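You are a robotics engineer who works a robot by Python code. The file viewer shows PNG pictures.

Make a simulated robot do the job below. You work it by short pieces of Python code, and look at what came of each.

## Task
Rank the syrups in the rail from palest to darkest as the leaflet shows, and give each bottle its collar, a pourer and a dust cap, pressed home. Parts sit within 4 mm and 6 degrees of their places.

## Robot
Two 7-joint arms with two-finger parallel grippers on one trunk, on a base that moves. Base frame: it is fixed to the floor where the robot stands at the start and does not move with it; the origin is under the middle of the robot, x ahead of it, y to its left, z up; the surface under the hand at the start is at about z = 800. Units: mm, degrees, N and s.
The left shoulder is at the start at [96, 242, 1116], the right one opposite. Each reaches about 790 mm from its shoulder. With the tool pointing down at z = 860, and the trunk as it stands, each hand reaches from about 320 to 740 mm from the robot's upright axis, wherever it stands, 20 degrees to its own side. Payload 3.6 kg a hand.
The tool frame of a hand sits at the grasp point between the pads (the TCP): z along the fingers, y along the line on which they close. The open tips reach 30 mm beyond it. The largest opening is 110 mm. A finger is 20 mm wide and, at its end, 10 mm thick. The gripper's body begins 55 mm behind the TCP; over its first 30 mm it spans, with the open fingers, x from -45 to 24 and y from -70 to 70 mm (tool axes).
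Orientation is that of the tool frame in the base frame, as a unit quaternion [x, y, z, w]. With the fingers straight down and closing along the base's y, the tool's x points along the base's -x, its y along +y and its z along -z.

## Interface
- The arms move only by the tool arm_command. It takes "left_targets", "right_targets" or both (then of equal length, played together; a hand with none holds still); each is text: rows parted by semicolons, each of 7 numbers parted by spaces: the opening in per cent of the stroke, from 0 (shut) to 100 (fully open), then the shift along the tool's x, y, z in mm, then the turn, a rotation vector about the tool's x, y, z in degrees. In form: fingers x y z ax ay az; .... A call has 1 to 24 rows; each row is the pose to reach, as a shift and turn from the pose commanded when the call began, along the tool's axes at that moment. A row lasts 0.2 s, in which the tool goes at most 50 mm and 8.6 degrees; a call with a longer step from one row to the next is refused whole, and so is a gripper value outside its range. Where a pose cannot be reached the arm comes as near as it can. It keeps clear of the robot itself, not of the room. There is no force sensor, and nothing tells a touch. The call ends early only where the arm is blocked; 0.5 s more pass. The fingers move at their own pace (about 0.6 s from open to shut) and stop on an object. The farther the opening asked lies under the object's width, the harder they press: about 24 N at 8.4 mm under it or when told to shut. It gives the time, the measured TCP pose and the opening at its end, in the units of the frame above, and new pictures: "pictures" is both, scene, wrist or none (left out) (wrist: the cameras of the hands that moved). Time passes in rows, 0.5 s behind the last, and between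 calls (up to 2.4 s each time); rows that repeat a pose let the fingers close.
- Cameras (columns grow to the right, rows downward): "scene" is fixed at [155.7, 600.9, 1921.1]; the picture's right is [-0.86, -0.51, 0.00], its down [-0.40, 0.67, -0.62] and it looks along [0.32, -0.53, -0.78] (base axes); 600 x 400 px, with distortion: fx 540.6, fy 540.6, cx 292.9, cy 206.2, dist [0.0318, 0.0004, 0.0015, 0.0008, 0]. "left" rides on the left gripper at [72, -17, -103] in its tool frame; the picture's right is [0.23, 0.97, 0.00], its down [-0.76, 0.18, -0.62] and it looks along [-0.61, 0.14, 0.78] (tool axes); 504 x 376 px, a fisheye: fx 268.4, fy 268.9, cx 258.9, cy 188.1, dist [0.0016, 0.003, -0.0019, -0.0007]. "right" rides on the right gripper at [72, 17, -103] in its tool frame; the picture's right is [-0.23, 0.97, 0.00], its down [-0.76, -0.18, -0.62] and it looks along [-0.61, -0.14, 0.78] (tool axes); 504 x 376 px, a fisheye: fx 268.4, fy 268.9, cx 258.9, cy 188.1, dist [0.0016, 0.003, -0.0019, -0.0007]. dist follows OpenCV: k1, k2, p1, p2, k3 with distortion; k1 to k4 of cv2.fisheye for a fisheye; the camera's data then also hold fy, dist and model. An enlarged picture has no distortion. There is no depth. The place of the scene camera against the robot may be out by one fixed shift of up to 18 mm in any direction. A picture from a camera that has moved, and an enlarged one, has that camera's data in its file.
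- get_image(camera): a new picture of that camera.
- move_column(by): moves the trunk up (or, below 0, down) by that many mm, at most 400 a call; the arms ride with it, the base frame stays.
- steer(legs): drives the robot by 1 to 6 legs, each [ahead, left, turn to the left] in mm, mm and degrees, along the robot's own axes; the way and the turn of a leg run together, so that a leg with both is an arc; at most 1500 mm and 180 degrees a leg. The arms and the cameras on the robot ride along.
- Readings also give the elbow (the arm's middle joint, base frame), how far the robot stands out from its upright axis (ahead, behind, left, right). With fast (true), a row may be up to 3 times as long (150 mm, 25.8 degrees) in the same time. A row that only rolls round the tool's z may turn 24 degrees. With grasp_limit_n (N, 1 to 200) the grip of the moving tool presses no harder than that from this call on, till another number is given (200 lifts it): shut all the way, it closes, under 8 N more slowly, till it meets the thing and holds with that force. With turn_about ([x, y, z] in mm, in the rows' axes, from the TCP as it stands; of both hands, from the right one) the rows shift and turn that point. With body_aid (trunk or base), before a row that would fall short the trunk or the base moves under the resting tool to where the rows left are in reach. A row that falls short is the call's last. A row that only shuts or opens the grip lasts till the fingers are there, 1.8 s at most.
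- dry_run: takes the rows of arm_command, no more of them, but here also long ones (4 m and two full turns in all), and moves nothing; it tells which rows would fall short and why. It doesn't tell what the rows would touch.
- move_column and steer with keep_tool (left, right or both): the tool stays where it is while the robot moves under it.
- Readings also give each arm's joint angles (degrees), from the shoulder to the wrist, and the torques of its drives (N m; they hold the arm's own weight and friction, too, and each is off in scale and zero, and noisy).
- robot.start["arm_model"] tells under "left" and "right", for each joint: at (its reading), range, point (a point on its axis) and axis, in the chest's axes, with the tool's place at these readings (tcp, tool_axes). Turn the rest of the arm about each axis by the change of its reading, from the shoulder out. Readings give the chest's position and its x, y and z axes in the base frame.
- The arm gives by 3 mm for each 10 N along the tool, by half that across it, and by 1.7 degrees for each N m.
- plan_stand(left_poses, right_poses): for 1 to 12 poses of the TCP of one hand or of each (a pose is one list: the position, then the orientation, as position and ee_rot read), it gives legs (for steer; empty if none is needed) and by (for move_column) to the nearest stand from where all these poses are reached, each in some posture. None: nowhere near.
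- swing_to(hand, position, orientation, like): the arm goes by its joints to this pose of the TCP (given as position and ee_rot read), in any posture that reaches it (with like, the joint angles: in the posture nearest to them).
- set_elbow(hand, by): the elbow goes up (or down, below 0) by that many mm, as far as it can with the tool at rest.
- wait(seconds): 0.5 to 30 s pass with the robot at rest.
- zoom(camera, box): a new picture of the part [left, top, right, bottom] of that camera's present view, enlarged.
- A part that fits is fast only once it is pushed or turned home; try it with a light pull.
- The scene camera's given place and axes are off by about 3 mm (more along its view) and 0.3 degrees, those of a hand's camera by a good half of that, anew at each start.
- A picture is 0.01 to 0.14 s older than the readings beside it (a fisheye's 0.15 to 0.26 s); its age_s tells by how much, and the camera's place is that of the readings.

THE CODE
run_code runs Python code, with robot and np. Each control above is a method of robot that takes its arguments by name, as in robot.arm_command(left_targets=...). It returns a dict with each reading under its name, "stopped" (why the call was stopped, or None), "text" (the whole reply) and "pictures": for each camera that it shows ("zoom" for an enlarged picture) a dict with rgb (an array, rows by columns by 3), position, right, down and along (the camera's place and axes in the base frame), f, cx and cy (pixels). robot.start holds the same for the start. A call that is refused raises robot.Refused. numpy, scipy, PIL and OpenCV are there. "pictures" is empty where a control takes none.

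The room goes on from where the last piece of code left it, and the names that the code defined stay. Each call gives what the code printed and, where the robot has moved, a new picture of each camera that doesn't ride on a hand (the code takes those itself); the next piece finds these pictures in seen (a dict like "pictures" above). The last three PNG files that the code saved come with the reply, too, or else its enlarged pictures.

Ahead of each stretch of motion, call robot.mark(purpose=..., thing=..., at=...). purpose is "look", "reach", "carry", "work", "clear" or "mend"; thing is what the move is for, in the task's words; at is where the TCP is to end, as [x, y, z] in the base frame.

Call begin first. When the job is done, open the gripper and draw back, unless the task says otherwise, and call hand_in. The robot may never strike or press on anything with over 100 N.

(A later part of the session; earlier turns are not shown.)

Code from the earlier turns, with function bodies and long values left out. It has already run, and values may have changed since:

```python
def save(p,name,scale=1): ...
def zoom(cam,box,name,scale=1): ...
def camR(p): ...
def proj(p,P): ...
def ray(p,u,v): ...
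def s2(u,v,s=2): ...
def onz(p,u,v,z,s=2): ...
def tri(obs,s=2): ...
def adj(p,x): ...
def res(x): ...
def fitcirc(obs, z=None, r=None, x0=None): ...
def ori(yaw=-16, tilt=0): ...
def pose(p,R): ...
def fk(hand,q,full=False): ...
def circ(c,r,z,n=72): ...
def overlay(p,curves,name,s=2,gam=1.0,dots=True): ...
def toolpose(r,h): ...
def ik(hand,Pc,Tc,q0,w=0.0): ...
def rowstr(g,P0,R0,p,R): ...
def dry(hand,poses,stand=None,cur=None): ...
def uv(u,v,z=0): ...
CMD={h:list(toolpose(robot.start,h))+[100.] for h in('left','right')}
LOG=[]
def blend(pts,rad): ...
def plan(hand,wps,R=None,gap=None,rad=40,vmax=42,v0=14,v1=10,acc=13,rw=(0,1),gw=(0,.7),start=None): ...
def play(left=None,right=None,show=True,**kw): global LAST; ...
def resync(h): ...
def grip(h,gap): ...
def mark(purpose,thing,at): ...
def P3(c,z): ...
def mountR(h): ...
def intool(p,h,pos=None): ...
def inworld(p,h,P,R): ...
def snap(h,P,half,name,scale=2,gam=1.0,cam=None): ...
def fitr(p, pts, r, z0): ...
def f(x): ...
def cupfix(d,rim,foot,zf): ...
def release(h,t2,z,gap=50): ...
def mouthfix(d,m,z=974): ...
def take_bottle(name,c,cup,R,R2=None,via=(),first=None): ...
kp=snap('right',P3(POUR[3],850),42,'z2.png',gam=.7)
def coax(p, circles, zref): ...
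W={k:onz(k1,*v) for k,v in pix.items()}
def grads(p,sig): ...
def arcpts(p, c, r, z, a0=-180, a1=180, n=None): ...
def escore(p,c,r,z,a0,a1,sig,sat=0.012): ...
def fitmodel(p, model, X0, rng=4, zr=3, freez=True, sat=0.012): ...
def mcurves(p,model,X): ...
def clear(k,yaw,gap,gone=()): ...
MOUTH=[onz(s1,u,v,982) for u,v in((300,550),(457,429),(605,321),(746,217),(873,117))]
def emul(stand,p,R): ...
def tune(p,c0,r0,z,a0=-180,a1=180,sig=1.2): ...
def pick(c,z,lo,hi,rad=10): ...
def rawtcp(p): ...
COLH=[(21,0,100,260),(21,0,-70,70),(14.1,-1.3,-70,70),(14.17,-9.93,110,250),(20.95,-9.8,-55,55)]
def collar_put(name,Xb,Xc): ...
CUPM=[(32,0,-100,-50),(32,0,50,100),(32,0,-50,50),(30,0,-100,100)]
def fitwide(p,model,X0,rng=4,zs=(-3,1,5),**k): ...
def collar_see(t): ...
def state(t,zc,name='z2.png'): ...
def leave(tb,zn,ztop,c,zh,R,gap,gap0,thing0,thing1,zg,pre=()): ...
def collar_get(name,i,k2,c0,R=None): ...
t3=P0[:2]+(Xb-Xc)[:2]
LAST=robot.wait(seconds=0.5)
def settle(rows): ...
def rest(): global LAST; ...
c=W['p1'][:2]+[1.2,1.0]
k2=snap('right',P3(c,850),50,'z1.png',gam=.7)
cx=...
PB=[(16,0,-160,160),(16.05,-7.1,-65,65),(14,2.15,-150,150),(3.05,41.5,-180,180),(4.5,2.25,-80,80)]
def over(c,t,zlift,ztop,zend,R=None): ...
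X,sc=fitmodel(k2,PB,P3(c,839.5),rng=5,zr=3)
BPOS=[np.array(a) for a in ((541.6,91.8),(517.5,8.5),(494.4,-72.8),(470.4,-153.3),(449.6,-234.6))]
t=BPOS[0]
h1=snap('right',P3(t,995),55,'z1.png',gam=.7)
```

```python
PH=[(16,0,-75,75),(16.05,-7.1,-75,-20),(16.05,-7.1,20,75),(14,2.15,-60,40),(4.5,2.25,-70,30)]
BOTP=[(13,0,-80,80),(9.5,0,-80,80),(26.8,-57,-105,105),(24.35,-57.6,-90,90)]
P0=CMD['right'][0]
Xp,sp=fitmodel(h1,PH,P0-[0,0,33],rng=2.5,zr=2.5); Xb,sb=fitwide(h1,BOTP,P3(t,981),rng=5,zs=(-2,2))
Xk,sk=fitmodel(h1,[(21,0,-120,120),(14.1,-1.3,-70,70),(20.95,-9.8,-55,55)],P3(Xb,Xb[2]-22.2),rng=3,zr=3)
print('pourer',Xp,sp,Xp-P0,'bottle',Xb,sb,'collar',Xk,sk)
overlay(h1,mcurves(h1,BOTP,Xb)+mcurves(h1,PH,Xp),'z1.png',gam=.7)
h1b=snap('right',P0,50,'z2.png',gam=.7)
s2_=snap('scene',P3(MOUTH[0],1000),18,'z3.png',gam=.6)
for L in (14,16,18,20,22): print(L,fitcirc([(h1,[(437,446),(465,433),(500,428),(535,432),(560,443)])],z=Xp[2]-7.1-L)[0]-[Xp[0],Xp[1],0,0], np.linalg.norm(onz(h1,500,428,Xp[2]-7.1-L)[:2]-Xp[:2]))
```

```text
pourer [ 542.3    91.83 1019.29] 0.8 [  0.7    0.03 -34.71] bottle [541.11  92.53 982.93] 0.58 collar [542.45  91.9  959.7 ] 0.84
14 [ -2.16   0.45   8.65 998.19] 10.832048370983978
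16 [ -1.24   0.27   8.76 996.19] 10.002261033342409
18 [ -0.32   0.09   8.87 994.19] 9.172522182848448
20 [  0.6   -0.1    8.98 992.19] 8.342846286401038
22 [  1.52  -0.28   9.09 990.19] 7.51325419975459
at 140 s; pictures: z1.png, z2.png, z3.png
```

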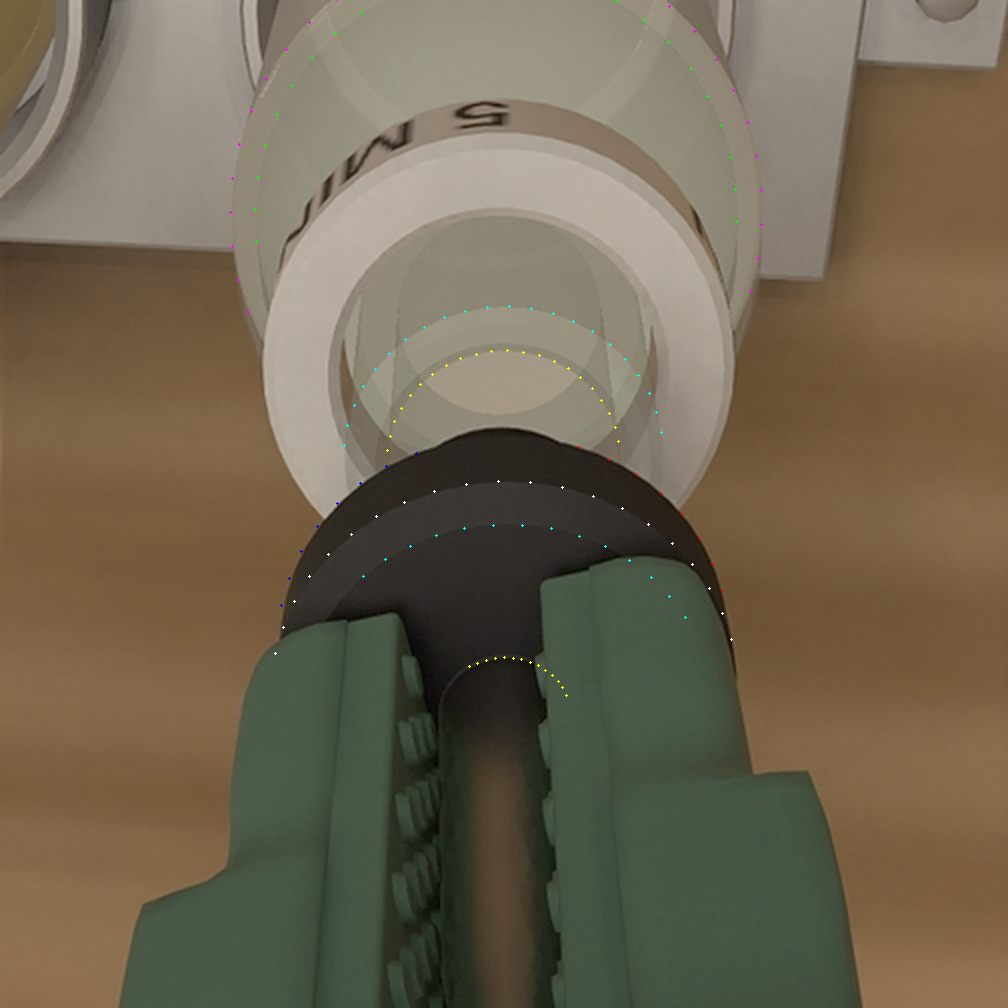

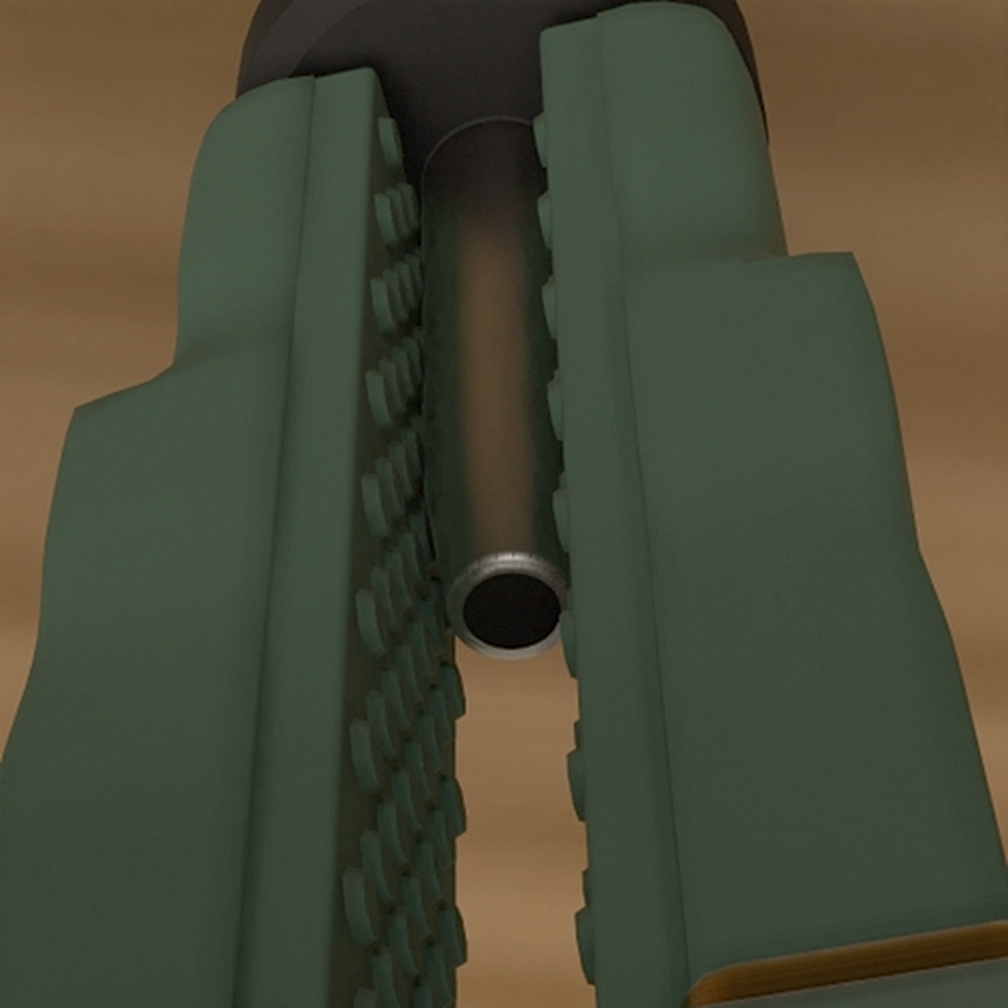

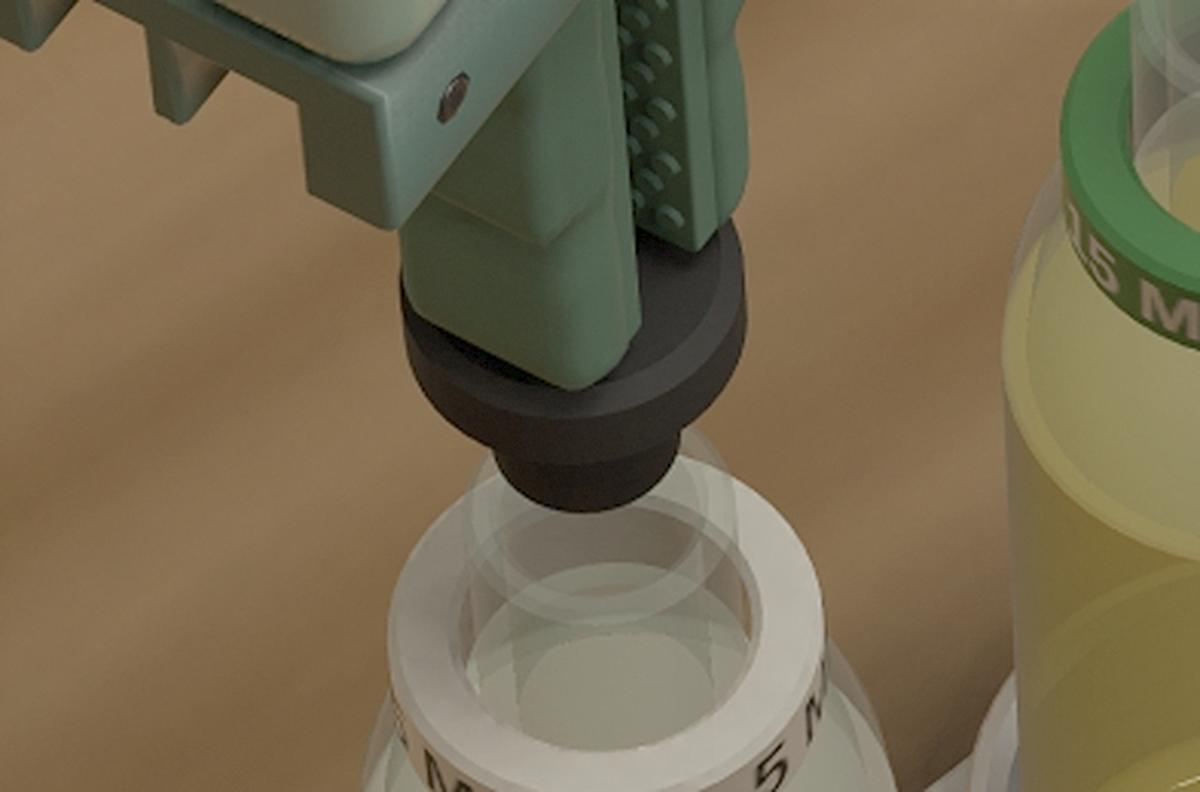

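```python
print('tip',fitmodel(h1b,[(3.05,0,-100,100),(2.35,0,-180,180)],Xp+[0,0,41.5],rng=1.5,freez=False),Xp)
R0=CMD['right'][1]; t3=P0[:2]+[-1.1,.65]; zn=1023.8
mark('work','pourer',P3(t3,zn))
rows=[[P3(t3,1050),R0,0.]]
rows+=plan('right',[P3(t3,zn-3)],v0=4,v1=3,acc=2,vmax=8,start=rows[-1])
play(right=rows); rest()
def pstate(t,name='z1.png',zp=-33.5):
    P0=CMD['right'][0]; dz=P0[2]-LAST['right_position'][2]
    h=snap('right',P3(t,P0[2]-62),62,None); hh=snap('right',P3(t,850),45,None)
    Xp,sp=fitmodel(h,PH,P0+[0,0,zp],rng=2,zr=3)
    Xl,sl=fitwide(h,[(26.8,-57,-105,105),(24.35,-57.6,-90,90)],P3(t,Xp[2]-10),rng=2.5,zs=(-6,-2,2))
    Xk,sk=fitwide(h,[(21,0,-100,100),(20.95,-9.8,-55,55)],P3(t,Xl[2]-22.2),rng=2.5,zs=(0,))
    Xr,sr=fitwide(hh,CUPM,P3(t,840+dz),rng=2.5,zs=(-3,0,3))
    print('pourer',Xp-P0,sp,'mouth(liq)',Xl,sl,'mouth(collar)',Xk+[0,0,22.2],sk,'rim',Xr,sr)
    print('  flange gap',round(Xp[2]-7.2-Xl[2],1),round(Xp[2]-7.2-Xk[2]-22.2,1),'bottle lift',round(Xl[2]-Xr[2]-141.5,1),'hand over aim',round(840.5-Xr[2],1),LAST['right_joint torques'])
    overlay(h,mcurves(h,PH,Xp)+mcurves(h,BOTP[2:],Xl)+mcurves(h,COLH[1:2],Xk),name,gam=.7)
pstate(t3)
s2_=snap('scene',P3(MOUTH[0],985),18,'z3.png',gam=.6)
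```

```text
tip (array([ 542.32,   91.89, 1060.79]), np.float64(0.92)) [ 542.3    91.83 1019.29]
right t 142.1 rows 7 pos [ 536.3   88.3 1026.3] err [-4.2  -4.15  5.5 ] rot err [-0.11 -0.34  0.11] gap 7.8 q [122.3, -13.8, -93.7, 72.6, 144.6, -106.5, 103.0]
pourer [  0.92  -0.02 -35.17] 0.78 mouth(liq) [541.03  92.39 976.28] 0.66 mouth(collar) [541.37  91.71 977.36] 0.91 rim [541.03  91.82 834.26] 0.92
  flange gap 2.2 1.1 bottle lift 0.5 hand over aim 6.2 [8.78, 0.97, 4.0, -0.79, 0.38, 0.52, -0.04]
at 143 s; pictures: scene, z1.png, z3.png
```

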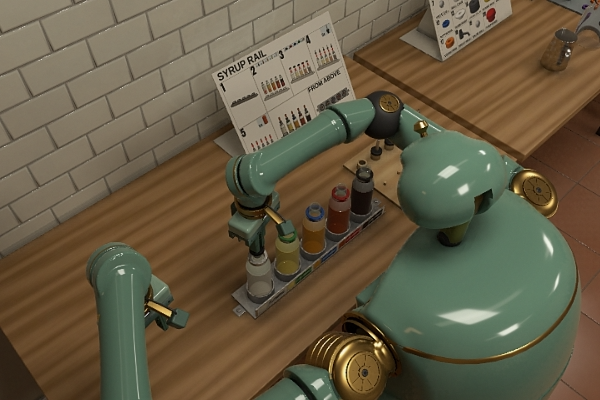

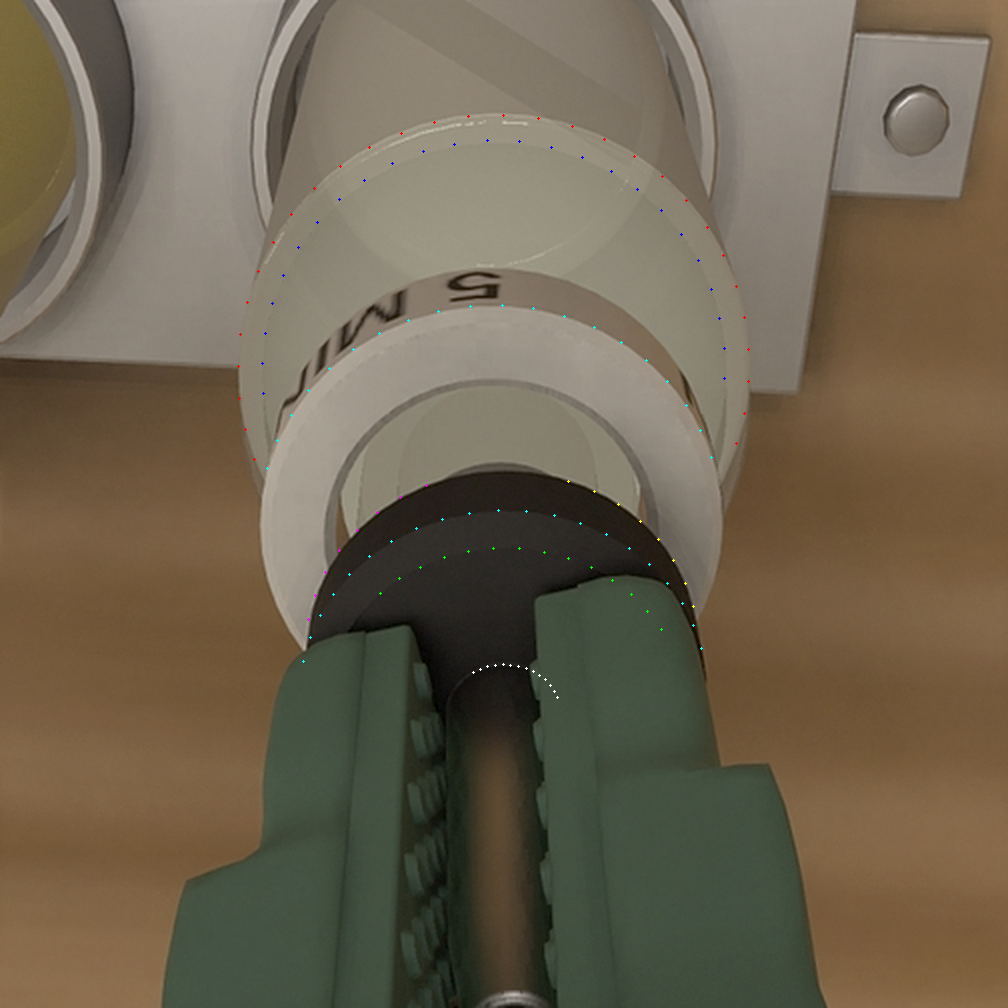

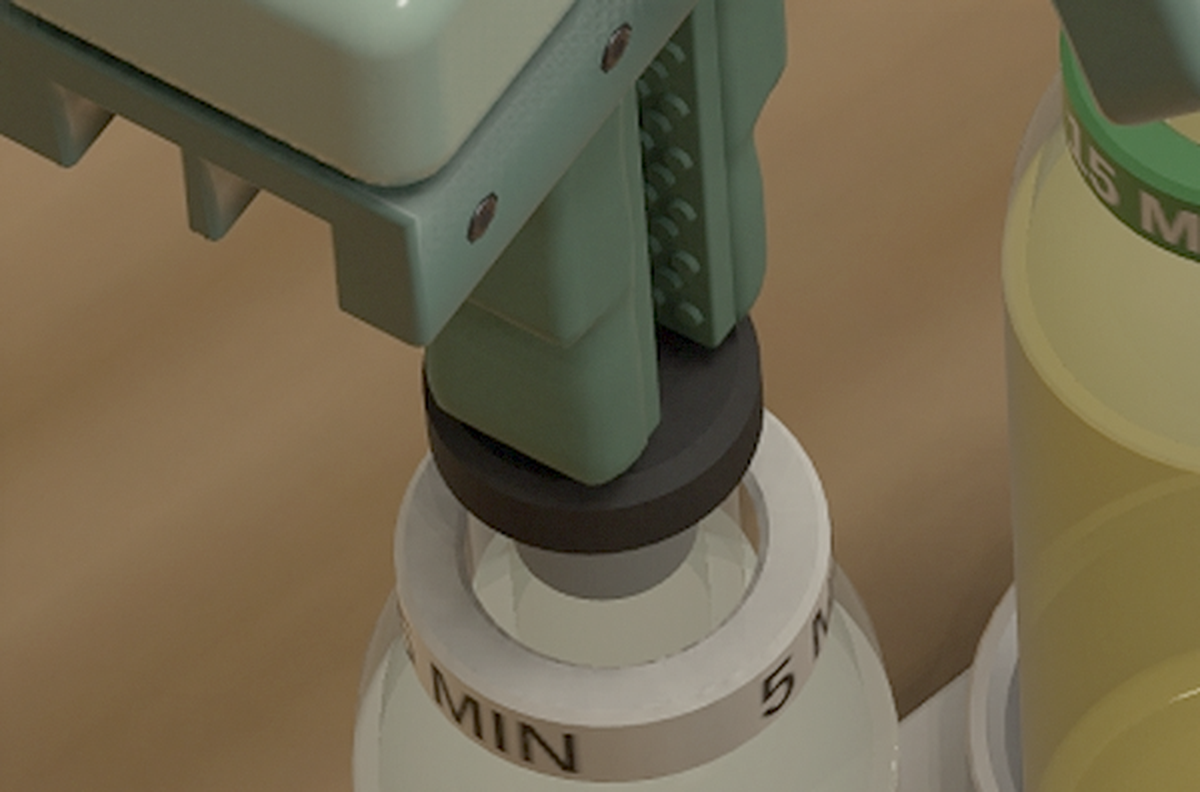

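```python
play(right=[[P3(t3,z),R0,0.] for z in (zn-6,zn-9,zn-11)]); rest()
pstate(t3)
s2_=snap('scene',P3(MOUTH[0],985),18,'z3.png',gam=.6)
```

```text
right t 143.4 rows 3 pos [ 537.6   88.4 1022.2] err [-2.9  -4.05  9.4 ] rot err [ 0.   -0.46  0.11] gap 8.0 q [121.8, -13.6, -93.9, 72.9, 143.9, -106.0, 102.8]
pourer [  1.02  -0.02 -32.17] 0.78 mouth(liq) [540.95  92.3  971.63] 0.65 mouth(collar) [541.27  91.69 972.79] 0.91 rim [540.82  91.62 830.49] 0.92
  flange gap 1.8 0.6 bottle lift -0.4 hand over aim 10.0 [4.06, -0.69, -0.39, 0.61, 0.26, 0.2, 0.0]
at 144 s; pictures: scene, z1.png, z3.png
```

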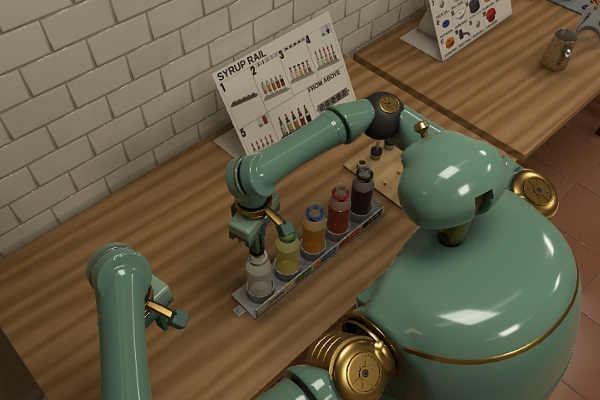

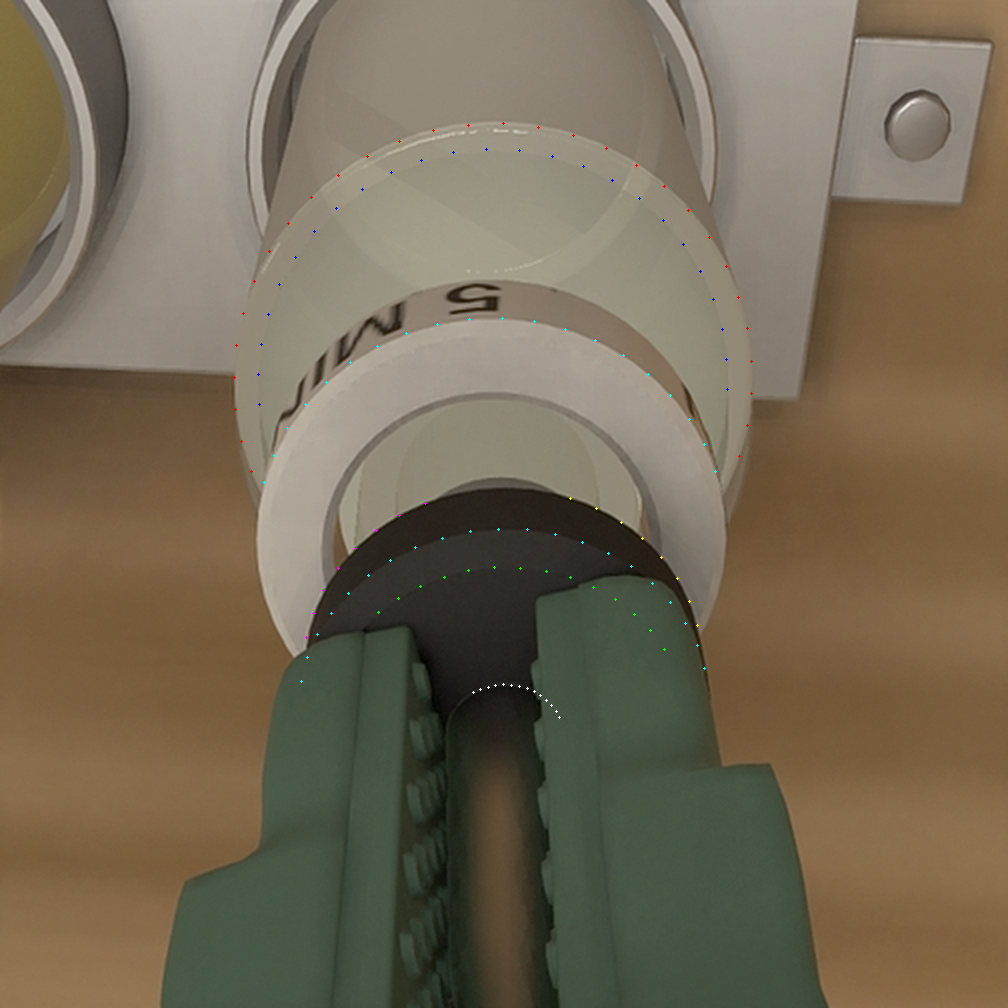

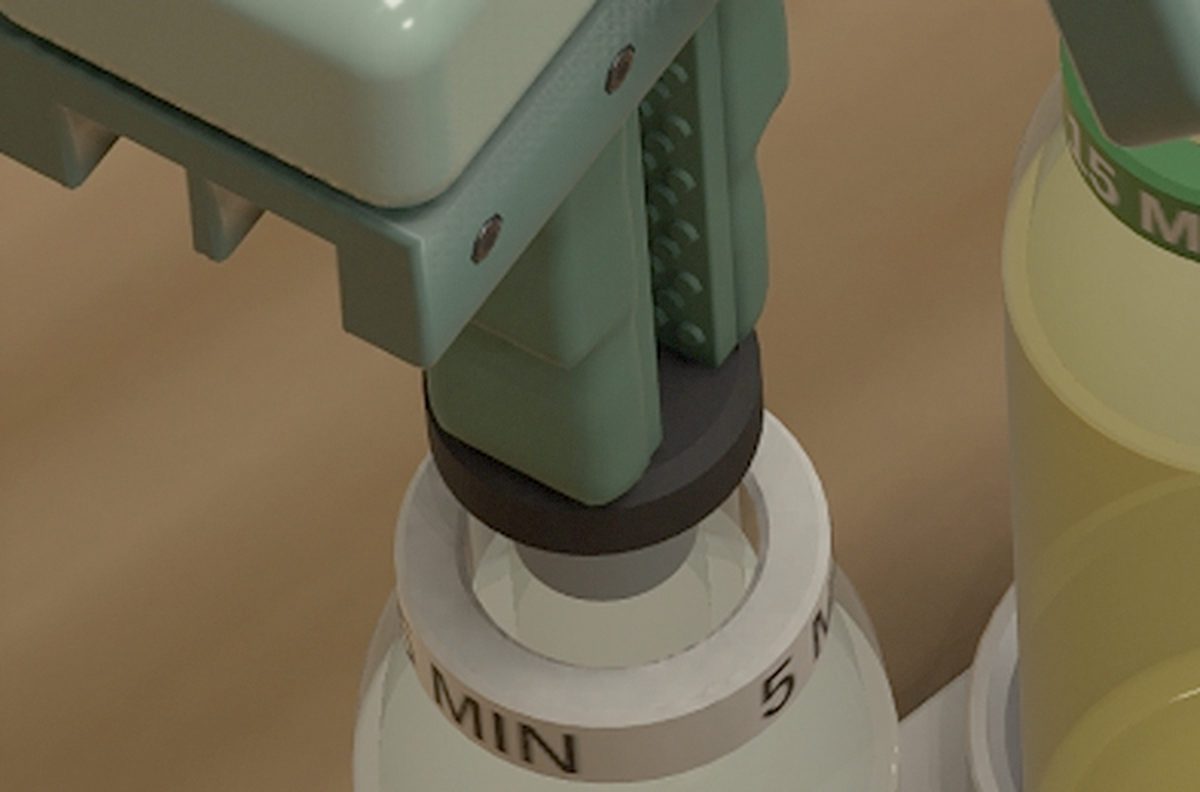

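```python
zn=1022.8
play(right=[[P3(t3,z),R0,0.] for z in (zn-4,zn+2,zn+6)]); rest()
pstate(t3,zp=-32.3)
s3_=snap('scene',P3(MOUTH[0],985),18,'z3.png',gam=.6)
```

```text
right t 144.9 rows 3 pos [ 536.3   88.3 1025.5] err [-4.2  -4.15 -3.3 ] rot err [-0.11  0.    0.11] gap 7.9 q [122.5, -13.7, -93.8, 72.9, 144.9, -106.5, 103.1]
pourer [  0.56   0.04 -31.22] 0.78 mouth(liq) [541.01  92.4  987.88] 0.65 mouth(collar) [541.36  91.74 988.69] 0.91 rim [542.42  92.1  842.5 ] 0.91
  flange gap 2.5 1.7 bottle lift 3.9 hand over aim -2.0 [14.11, 4.17, 8.92, -3.35, -0.06, 0.2, -0.06]
at 145 s; pictures: scene, z1.png, z3.png
```

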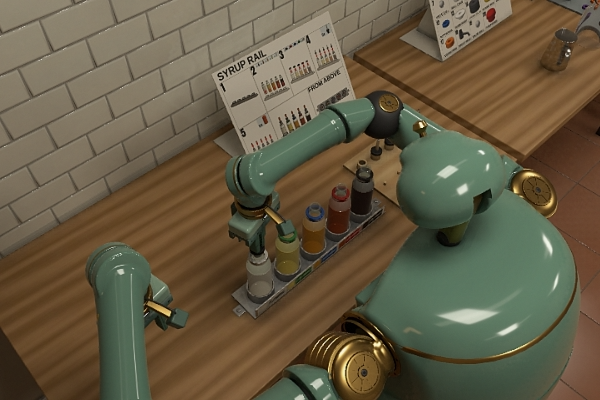

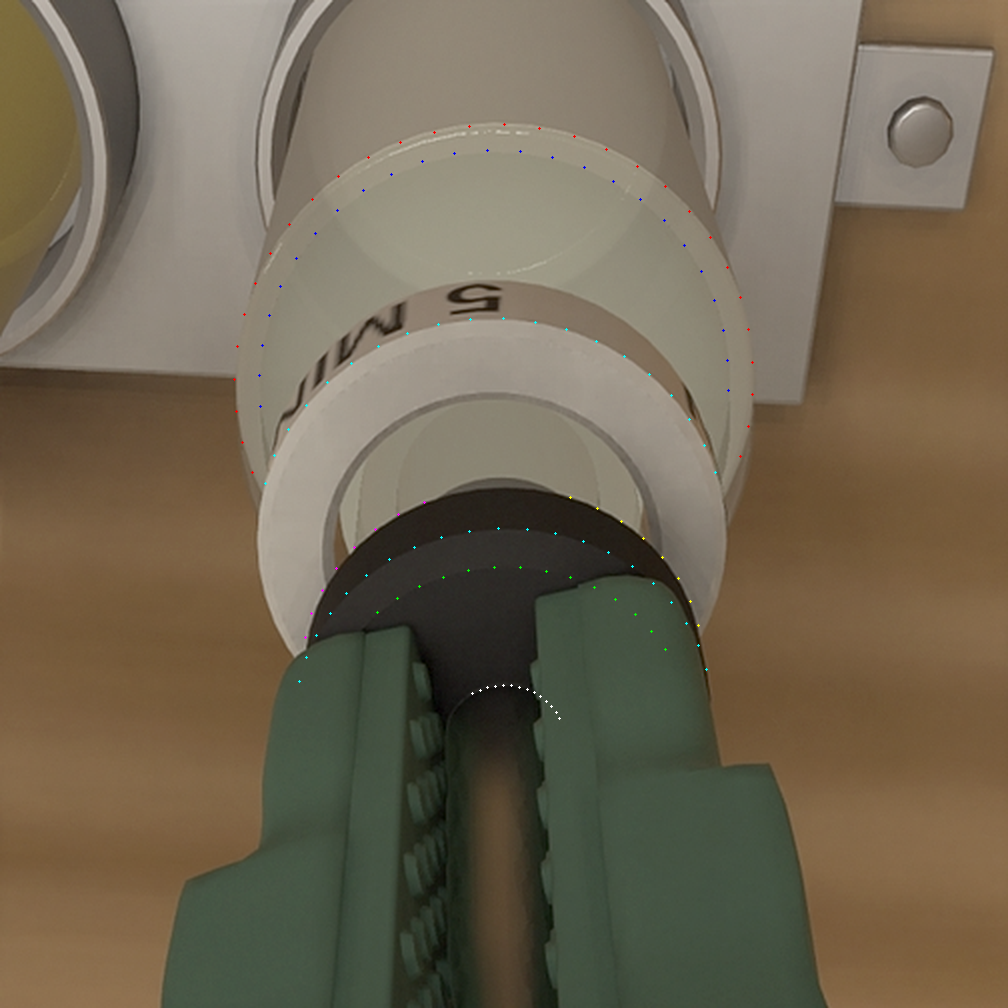

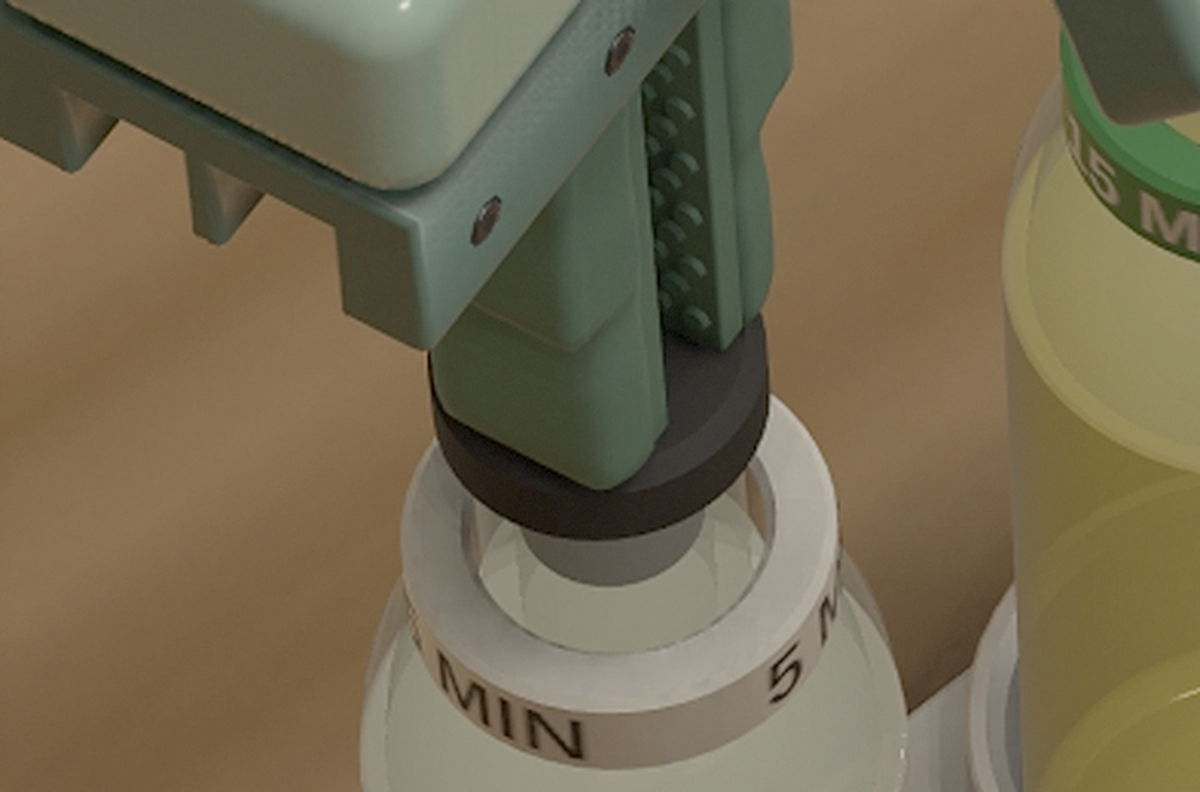

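```python
def pourer_get(key,i):
    c=CMD['right'][0][:2]
    k2=snap('right',P3(c,850),50,None)
    X,sc=fitmodel(k2,PB,P3(c,840),rng=5,zr=3); print('on the board',X,sc); assert sc>.6
    overlay(k2,mcurves(k2,PB,X),'z2.png',gam=.7)
    pick(X[:2],840.0*.5+X[2]*.5+32.9,6,10.5)
    t=BPOS[i]
    mark('carry','pourer',P3(t,1023))
    play(right=over(X,t,945,1070,1052)); rest()
    return pourer_see(t)
def pourer_see(t):
    P0=CMD['right'][0]
    h1=snap('right',P3(t,982),62,None); hb=snap('right',P0,50,None)
    Xp,sp=fitmodel(h1,PH,P0-[0,0,33],rng=2.5,zr=2.5); Xb,sb=fitwide(h1,BOTP,P3(t,981.5),rng=5,zs=(-1.5,1.5))
    Xt,st=fitmodel(hb,[(3.05,0,-100,100),(2.35,0,-180,180)],Xp+[0,0,41.5],rng=2,freez=False)
    Xk,sk=fitmodel(h1,[(21,0,-120,120),(14.1,-1.3,-70,70),(20.95,-9.8,-55,55)],P3(Xb,Xb[2]-22.2),rng=3,zr=3)
    print('pourer',Xp-P0,sp,'tip-flange',(Xt-Xp)[:2],st,'bottle',Xb,sb,'collar',Xk,sk,'shift',(Xb-Xp)[:2])
    overlay(h1,mcurves(h1,BOTP,Xb)+mcurves(h1,PH,Xp),'z1.png',gam=.7)
    return Xb,Xp,Xt
leave(t3,1023,1078,W['p2'][:2]+[2.4,2.2],922,ori(0),26,26,'pourer','pourer',873); rest()
Xb,Xp,Xt=pourer_get('p2',1)
s2_=snap('scene',P3((MOUTH[0]+MOUTH[1])/2,1000),30,'z3.png',gam=.6)
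```

```text
right t 150.3 rows 15 pos [ 497.5 -441.3  922. ] err [-1.8  -4.39  0.  ] rot err [-0.23  0.    0.11] gap 25.8 q [99.6, 60.8, -86.8, 92.5, 124.4, -110.7, 51.3]
on the board [ 497.53 -438.73  839.64] 0.82
right t 152.3 rows 5 pos [ 496.9 -443.9  872.7] err [-0.63 -5.17 -0.02] rot err [0.   0.   0.11] gap 8.1 q [93.0, 60.5, -86.5, 91.3, 117.5, -103.2, 46.8]
right t 155.9 rows 16 pos [ 513.7    4.6 1054. ] err [-3.8 -3.9  2. ] rot err [-0.23 -0.23 -0.11] gap 0.0 q [124.5, 2.9, -91.3, 90.7, 147.0, -109.1, 106.4]
pourer [ -2.95   2.59 -33.66] 0.34 tip-flange [-0.8   1.36] 0.29 bottle [518.58   9.99 981.91] 0.7 collar [518.53   9.45 959.8 ] 0.9 shift [ 4.02 -1.1 ]
at 156 s; pictures: scene, z2.png, z1.png, z3.png
```

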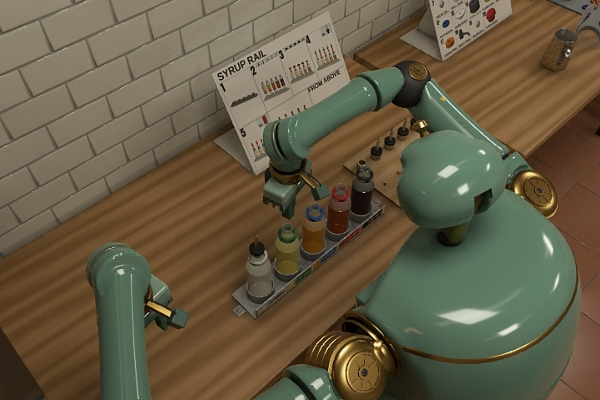

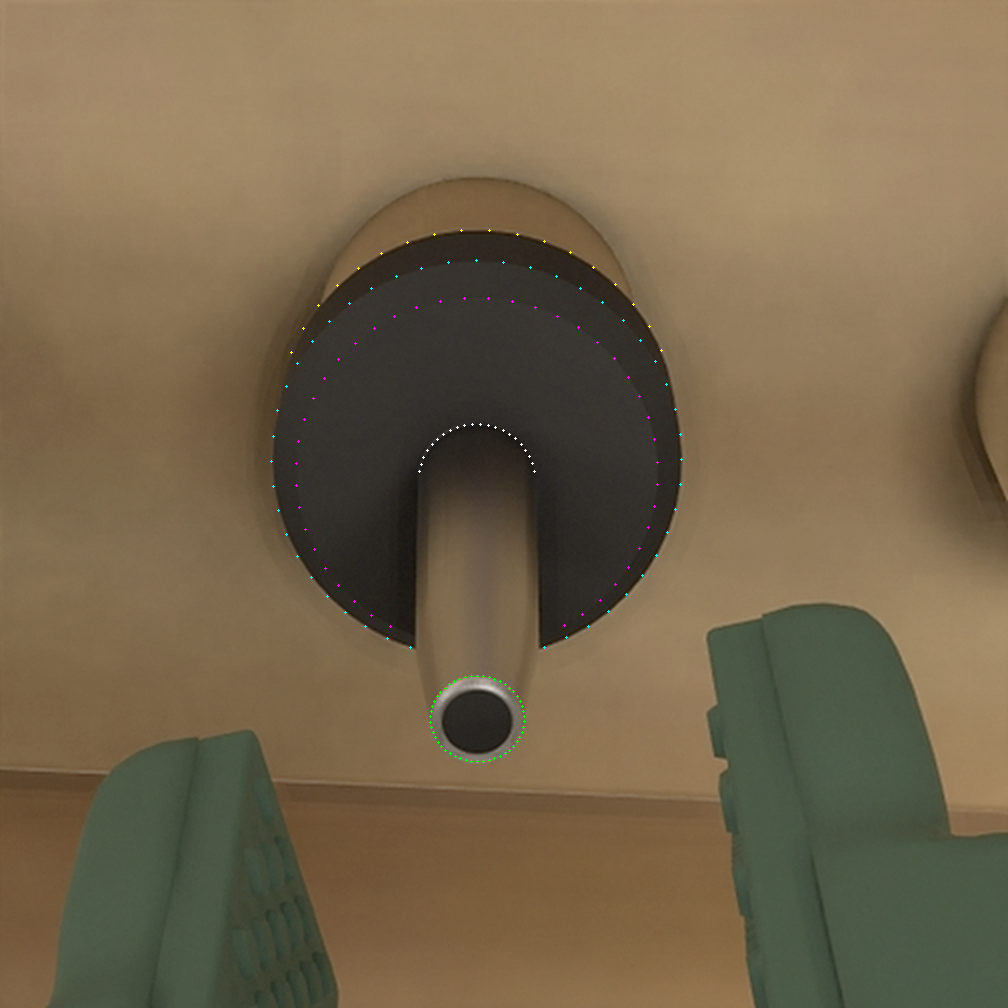

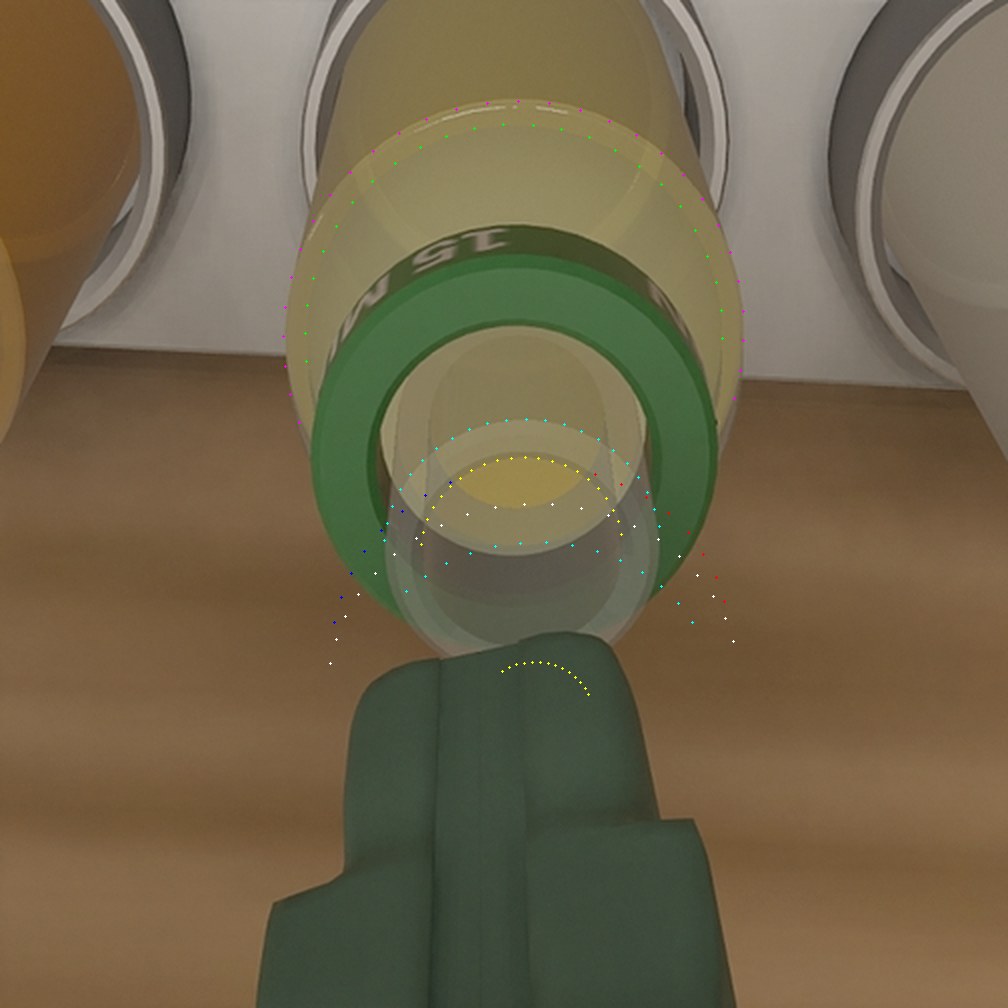

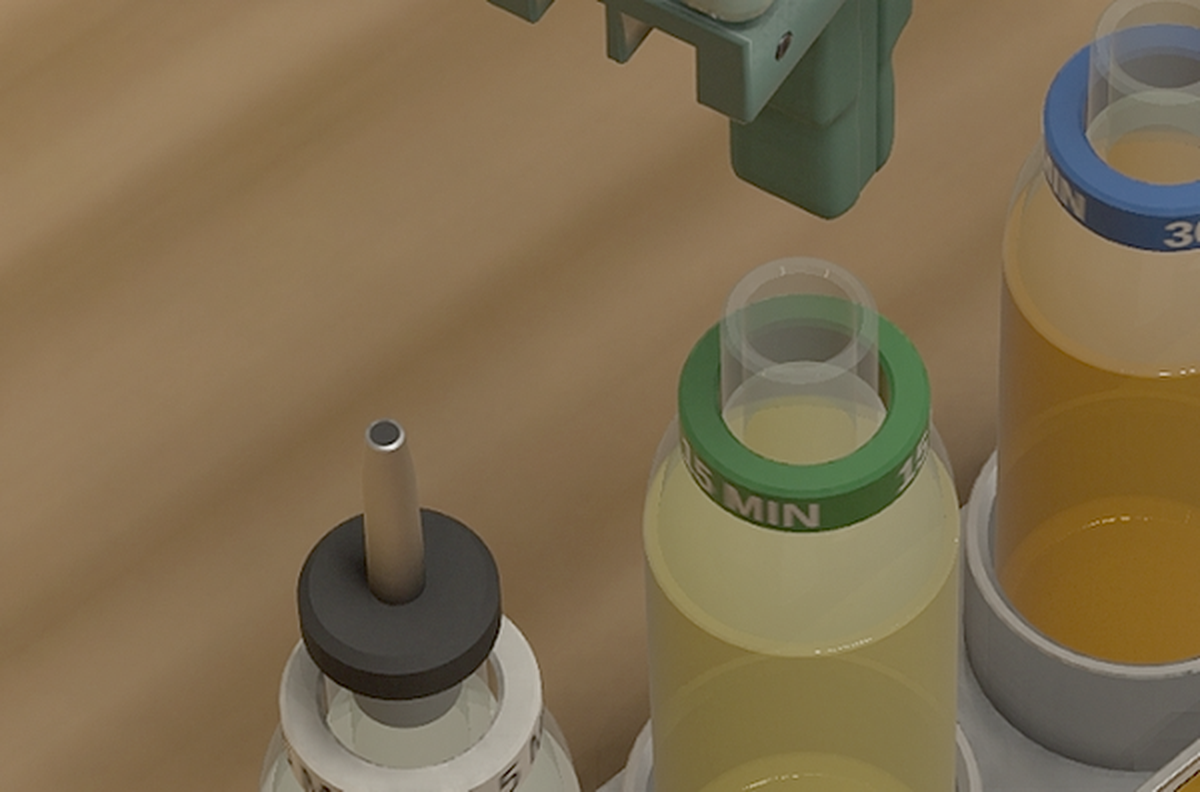

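```python
sb_=snap('scene',P3(W['p2'],850),32,'z1.png',gam=.8)
sb2=snap('right',P3(W['p2'],850),45,'z2.png',gam=.8)
save(robot.get_image(camera='right')['pictures']['right'],'z3.png',2)
print(LOG[-1]['text'][:1500])
```

```text
time: 155.9
left_position: [571.1, 372.1, 1069.1]
left_ee_rot: [0.05, 0.999, 0.0, 0.001]
left_finger_gap: 51.8
left_joint angles: [140.4, 85.0, -102.3, 116.0, 162.7, -145.1, 101.8]
left_joint torques: [7.01, -6.18, 6.54, -0.62, 0.05, 0.05, -0.08]
left_elbow: [376.7, 556.2, 1147.6]
right_position: [513.7, 4.6, 1054.0]
right_ee_rot: [0.001, 1.0, -0.002, 0.002]
right_finger_gap: 0.0
right_joint angles: [124.5, 2.9, -91.3, 90.7, 147.0, -109.1, 106.4]
right_joint torques: [13.02, 2.71, 8.18, -2.47, -0.11, 0.29, -0.09]
right_elbow: [392.6, -259.4, 1235.6]
right joints allow a turn about the tool's z of: [90.0, -320.0]
trunk travel left (down, up): [-235.0, 528.0]
robot x, y, heading: [90.0, 68.0, -16.0]
stands out: [485.0, 327.0, 615.0, 301.0]
chest position: [159.9, 45.9, 1122.3]
chest axes: [[0.9387, -0.2715, -0.2126], [0.2778, 0.9606, -0.0002], [0.2043, -0.0588, 0.9771]]
at 156 s; pictures: z1.png, z2.png, z3.png
```

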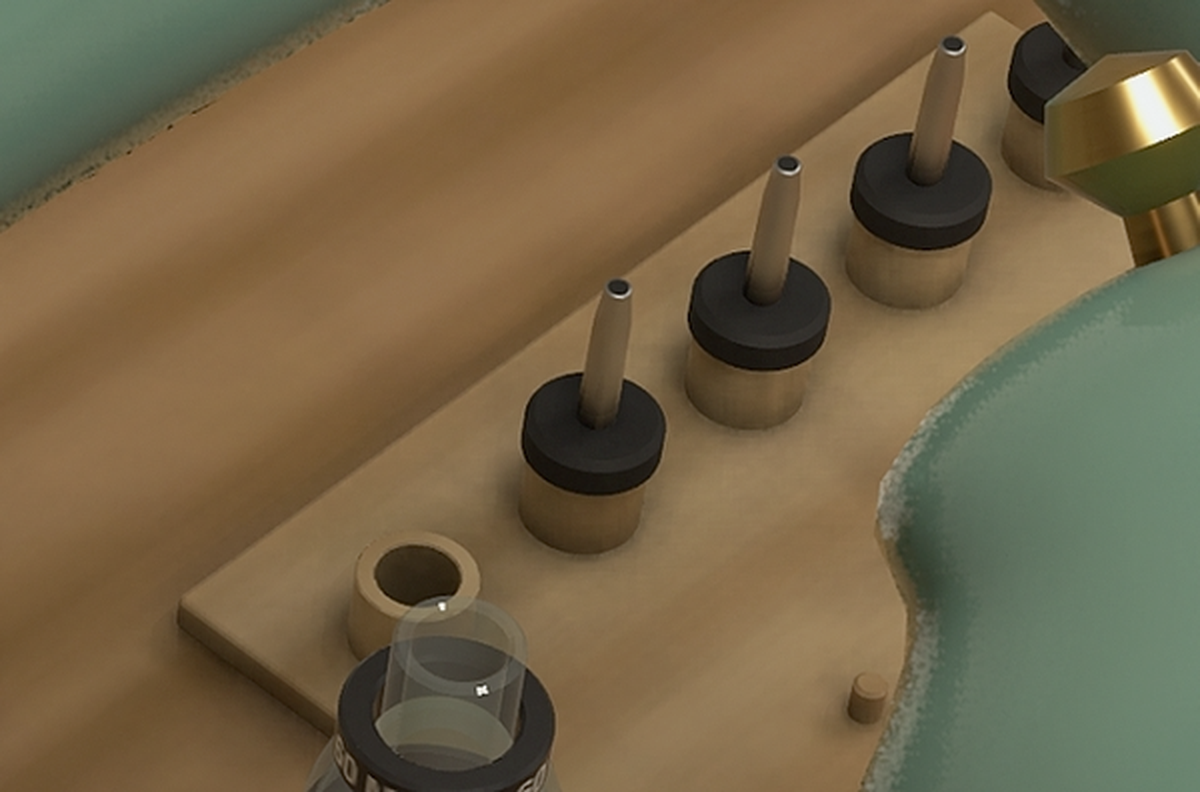

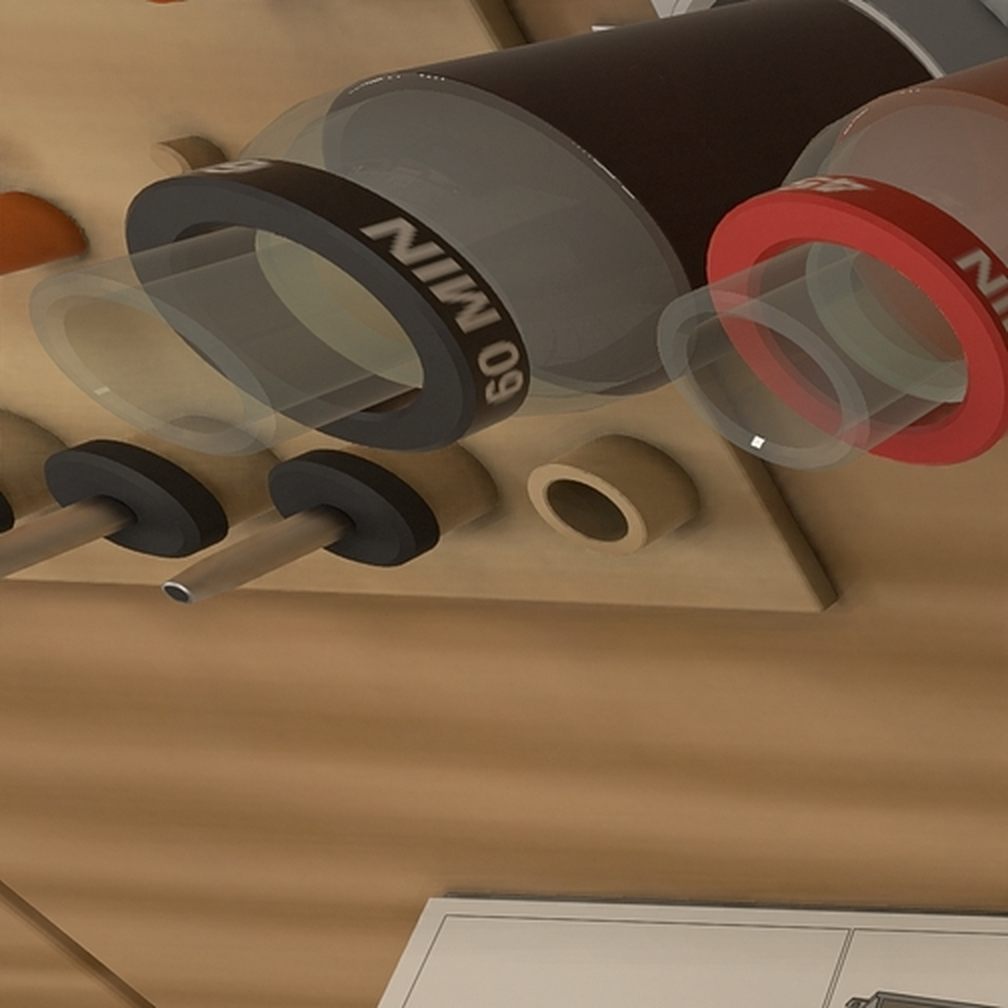

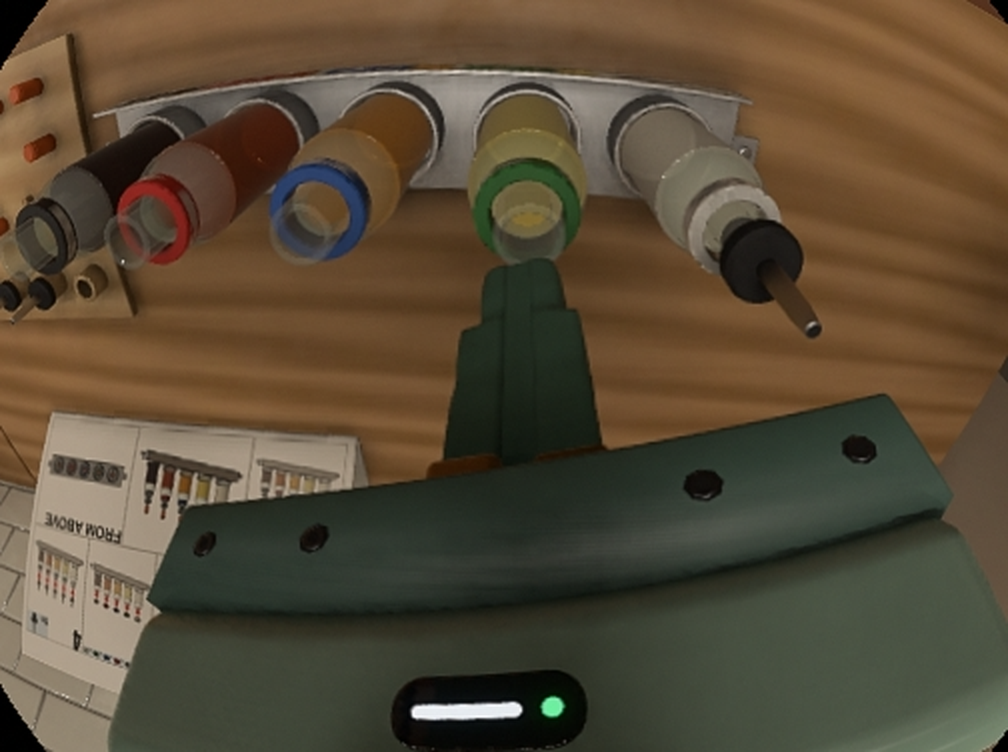

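```python
c=np.array([497.5,-438.7])
mark('mend','pourer',P3(c,860))
tb=CMD['right'][0][:2].copy(); d=(tb-c)/np.linalg.norm(tb-c)
play(right=plan('right',[P3(c+d*100,1052),P3(c,965),P3(c,915)],ori(-8),gap=46,rad=[45,25],v0=16,v1=9,vmax=47)); rest()
k2=snap('right',P3(c,850),50,None)
X,sc=fitmodel(k2,PB,P3(c,840),rng=5,zr=3); print('on the board',X,sc); assert sc>.6
R0=CMD['right'][1]
pick(X[:2],X[2]+19.5,29,33)
PF=[(16,0,-50,50),(16,0,125,160),(16,0,-160,-125),(16.05,-7.1,-50,-15),(16.05,-7.1,15,50),(14,2.15,-60,60),(3.05,41.5,-180,180),(4.5,2.25,-80,80)]
g1=snap('right',CMD['right'][0]-[0,0,12],62,None); print(fitmodel(g1,PF,CMD['right'][0]-[0,0,19.5],rng=2,zr=3),CMD['right'][0])
z0=CMD['right'][0][2]
mark('carry','pourer',P3(BPOS[1],1009))
play(right=[[P3(X,z0+dz),R0,0.] for dz in (3,8,14,21,28)]); rest()
g2=snap('right',CMD['right'][0]-[0,0,12],62,None); Xp,sp=fitmodel(g2,PF,CMD['right'][0]-[0,0,19.5],rng=2,zr=4); print(Xp-CMD['right'][0],sp)
overlay(g2,mcurves(g2,PF,Xp),'z1.png',gam=.7)
```

```text
right t 159.6 rows 14 pos [ 493.5 -442.6  914.4] err [-4.  -3.9 -0.6] rot err [-0.24 -0.21  0.09] gap 45.7 q [100.4, 61.5, -89.1, 93.0, 123.4, -108.2, 57.8]
on the board [ 497.82 -437.84  840.7 ] 0.81
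right t 162.3 rows 5 pos [ 494.  -442.7  859.3] err [-3.82 -4.86 -0.9 ] rot err [-0.24 -0.1   0.2 ] gap 30.5 q [93.2, 60.6, -89.0, 91.6, 115.8, -99.9, 53.7]
(array([ 498.89, -437.85,  840.2 ]), np.float64(0.83)) [ 497.82 -437.84  860.2 ]
right t 163.8 rows 5 pos [ 495.6 -443.7  886.6] err [-2.22 -5.86 -1.6 ] rot err [-0.24 -0.1   0.2 ] gap 30.5 q [96.3, 61.2, -88.6, 92.5, 119.4, -104.1, 55.8]
[  1.06  -0.13 -19.96] 0.84
at 164 s; pictures: scene, z1.png
```

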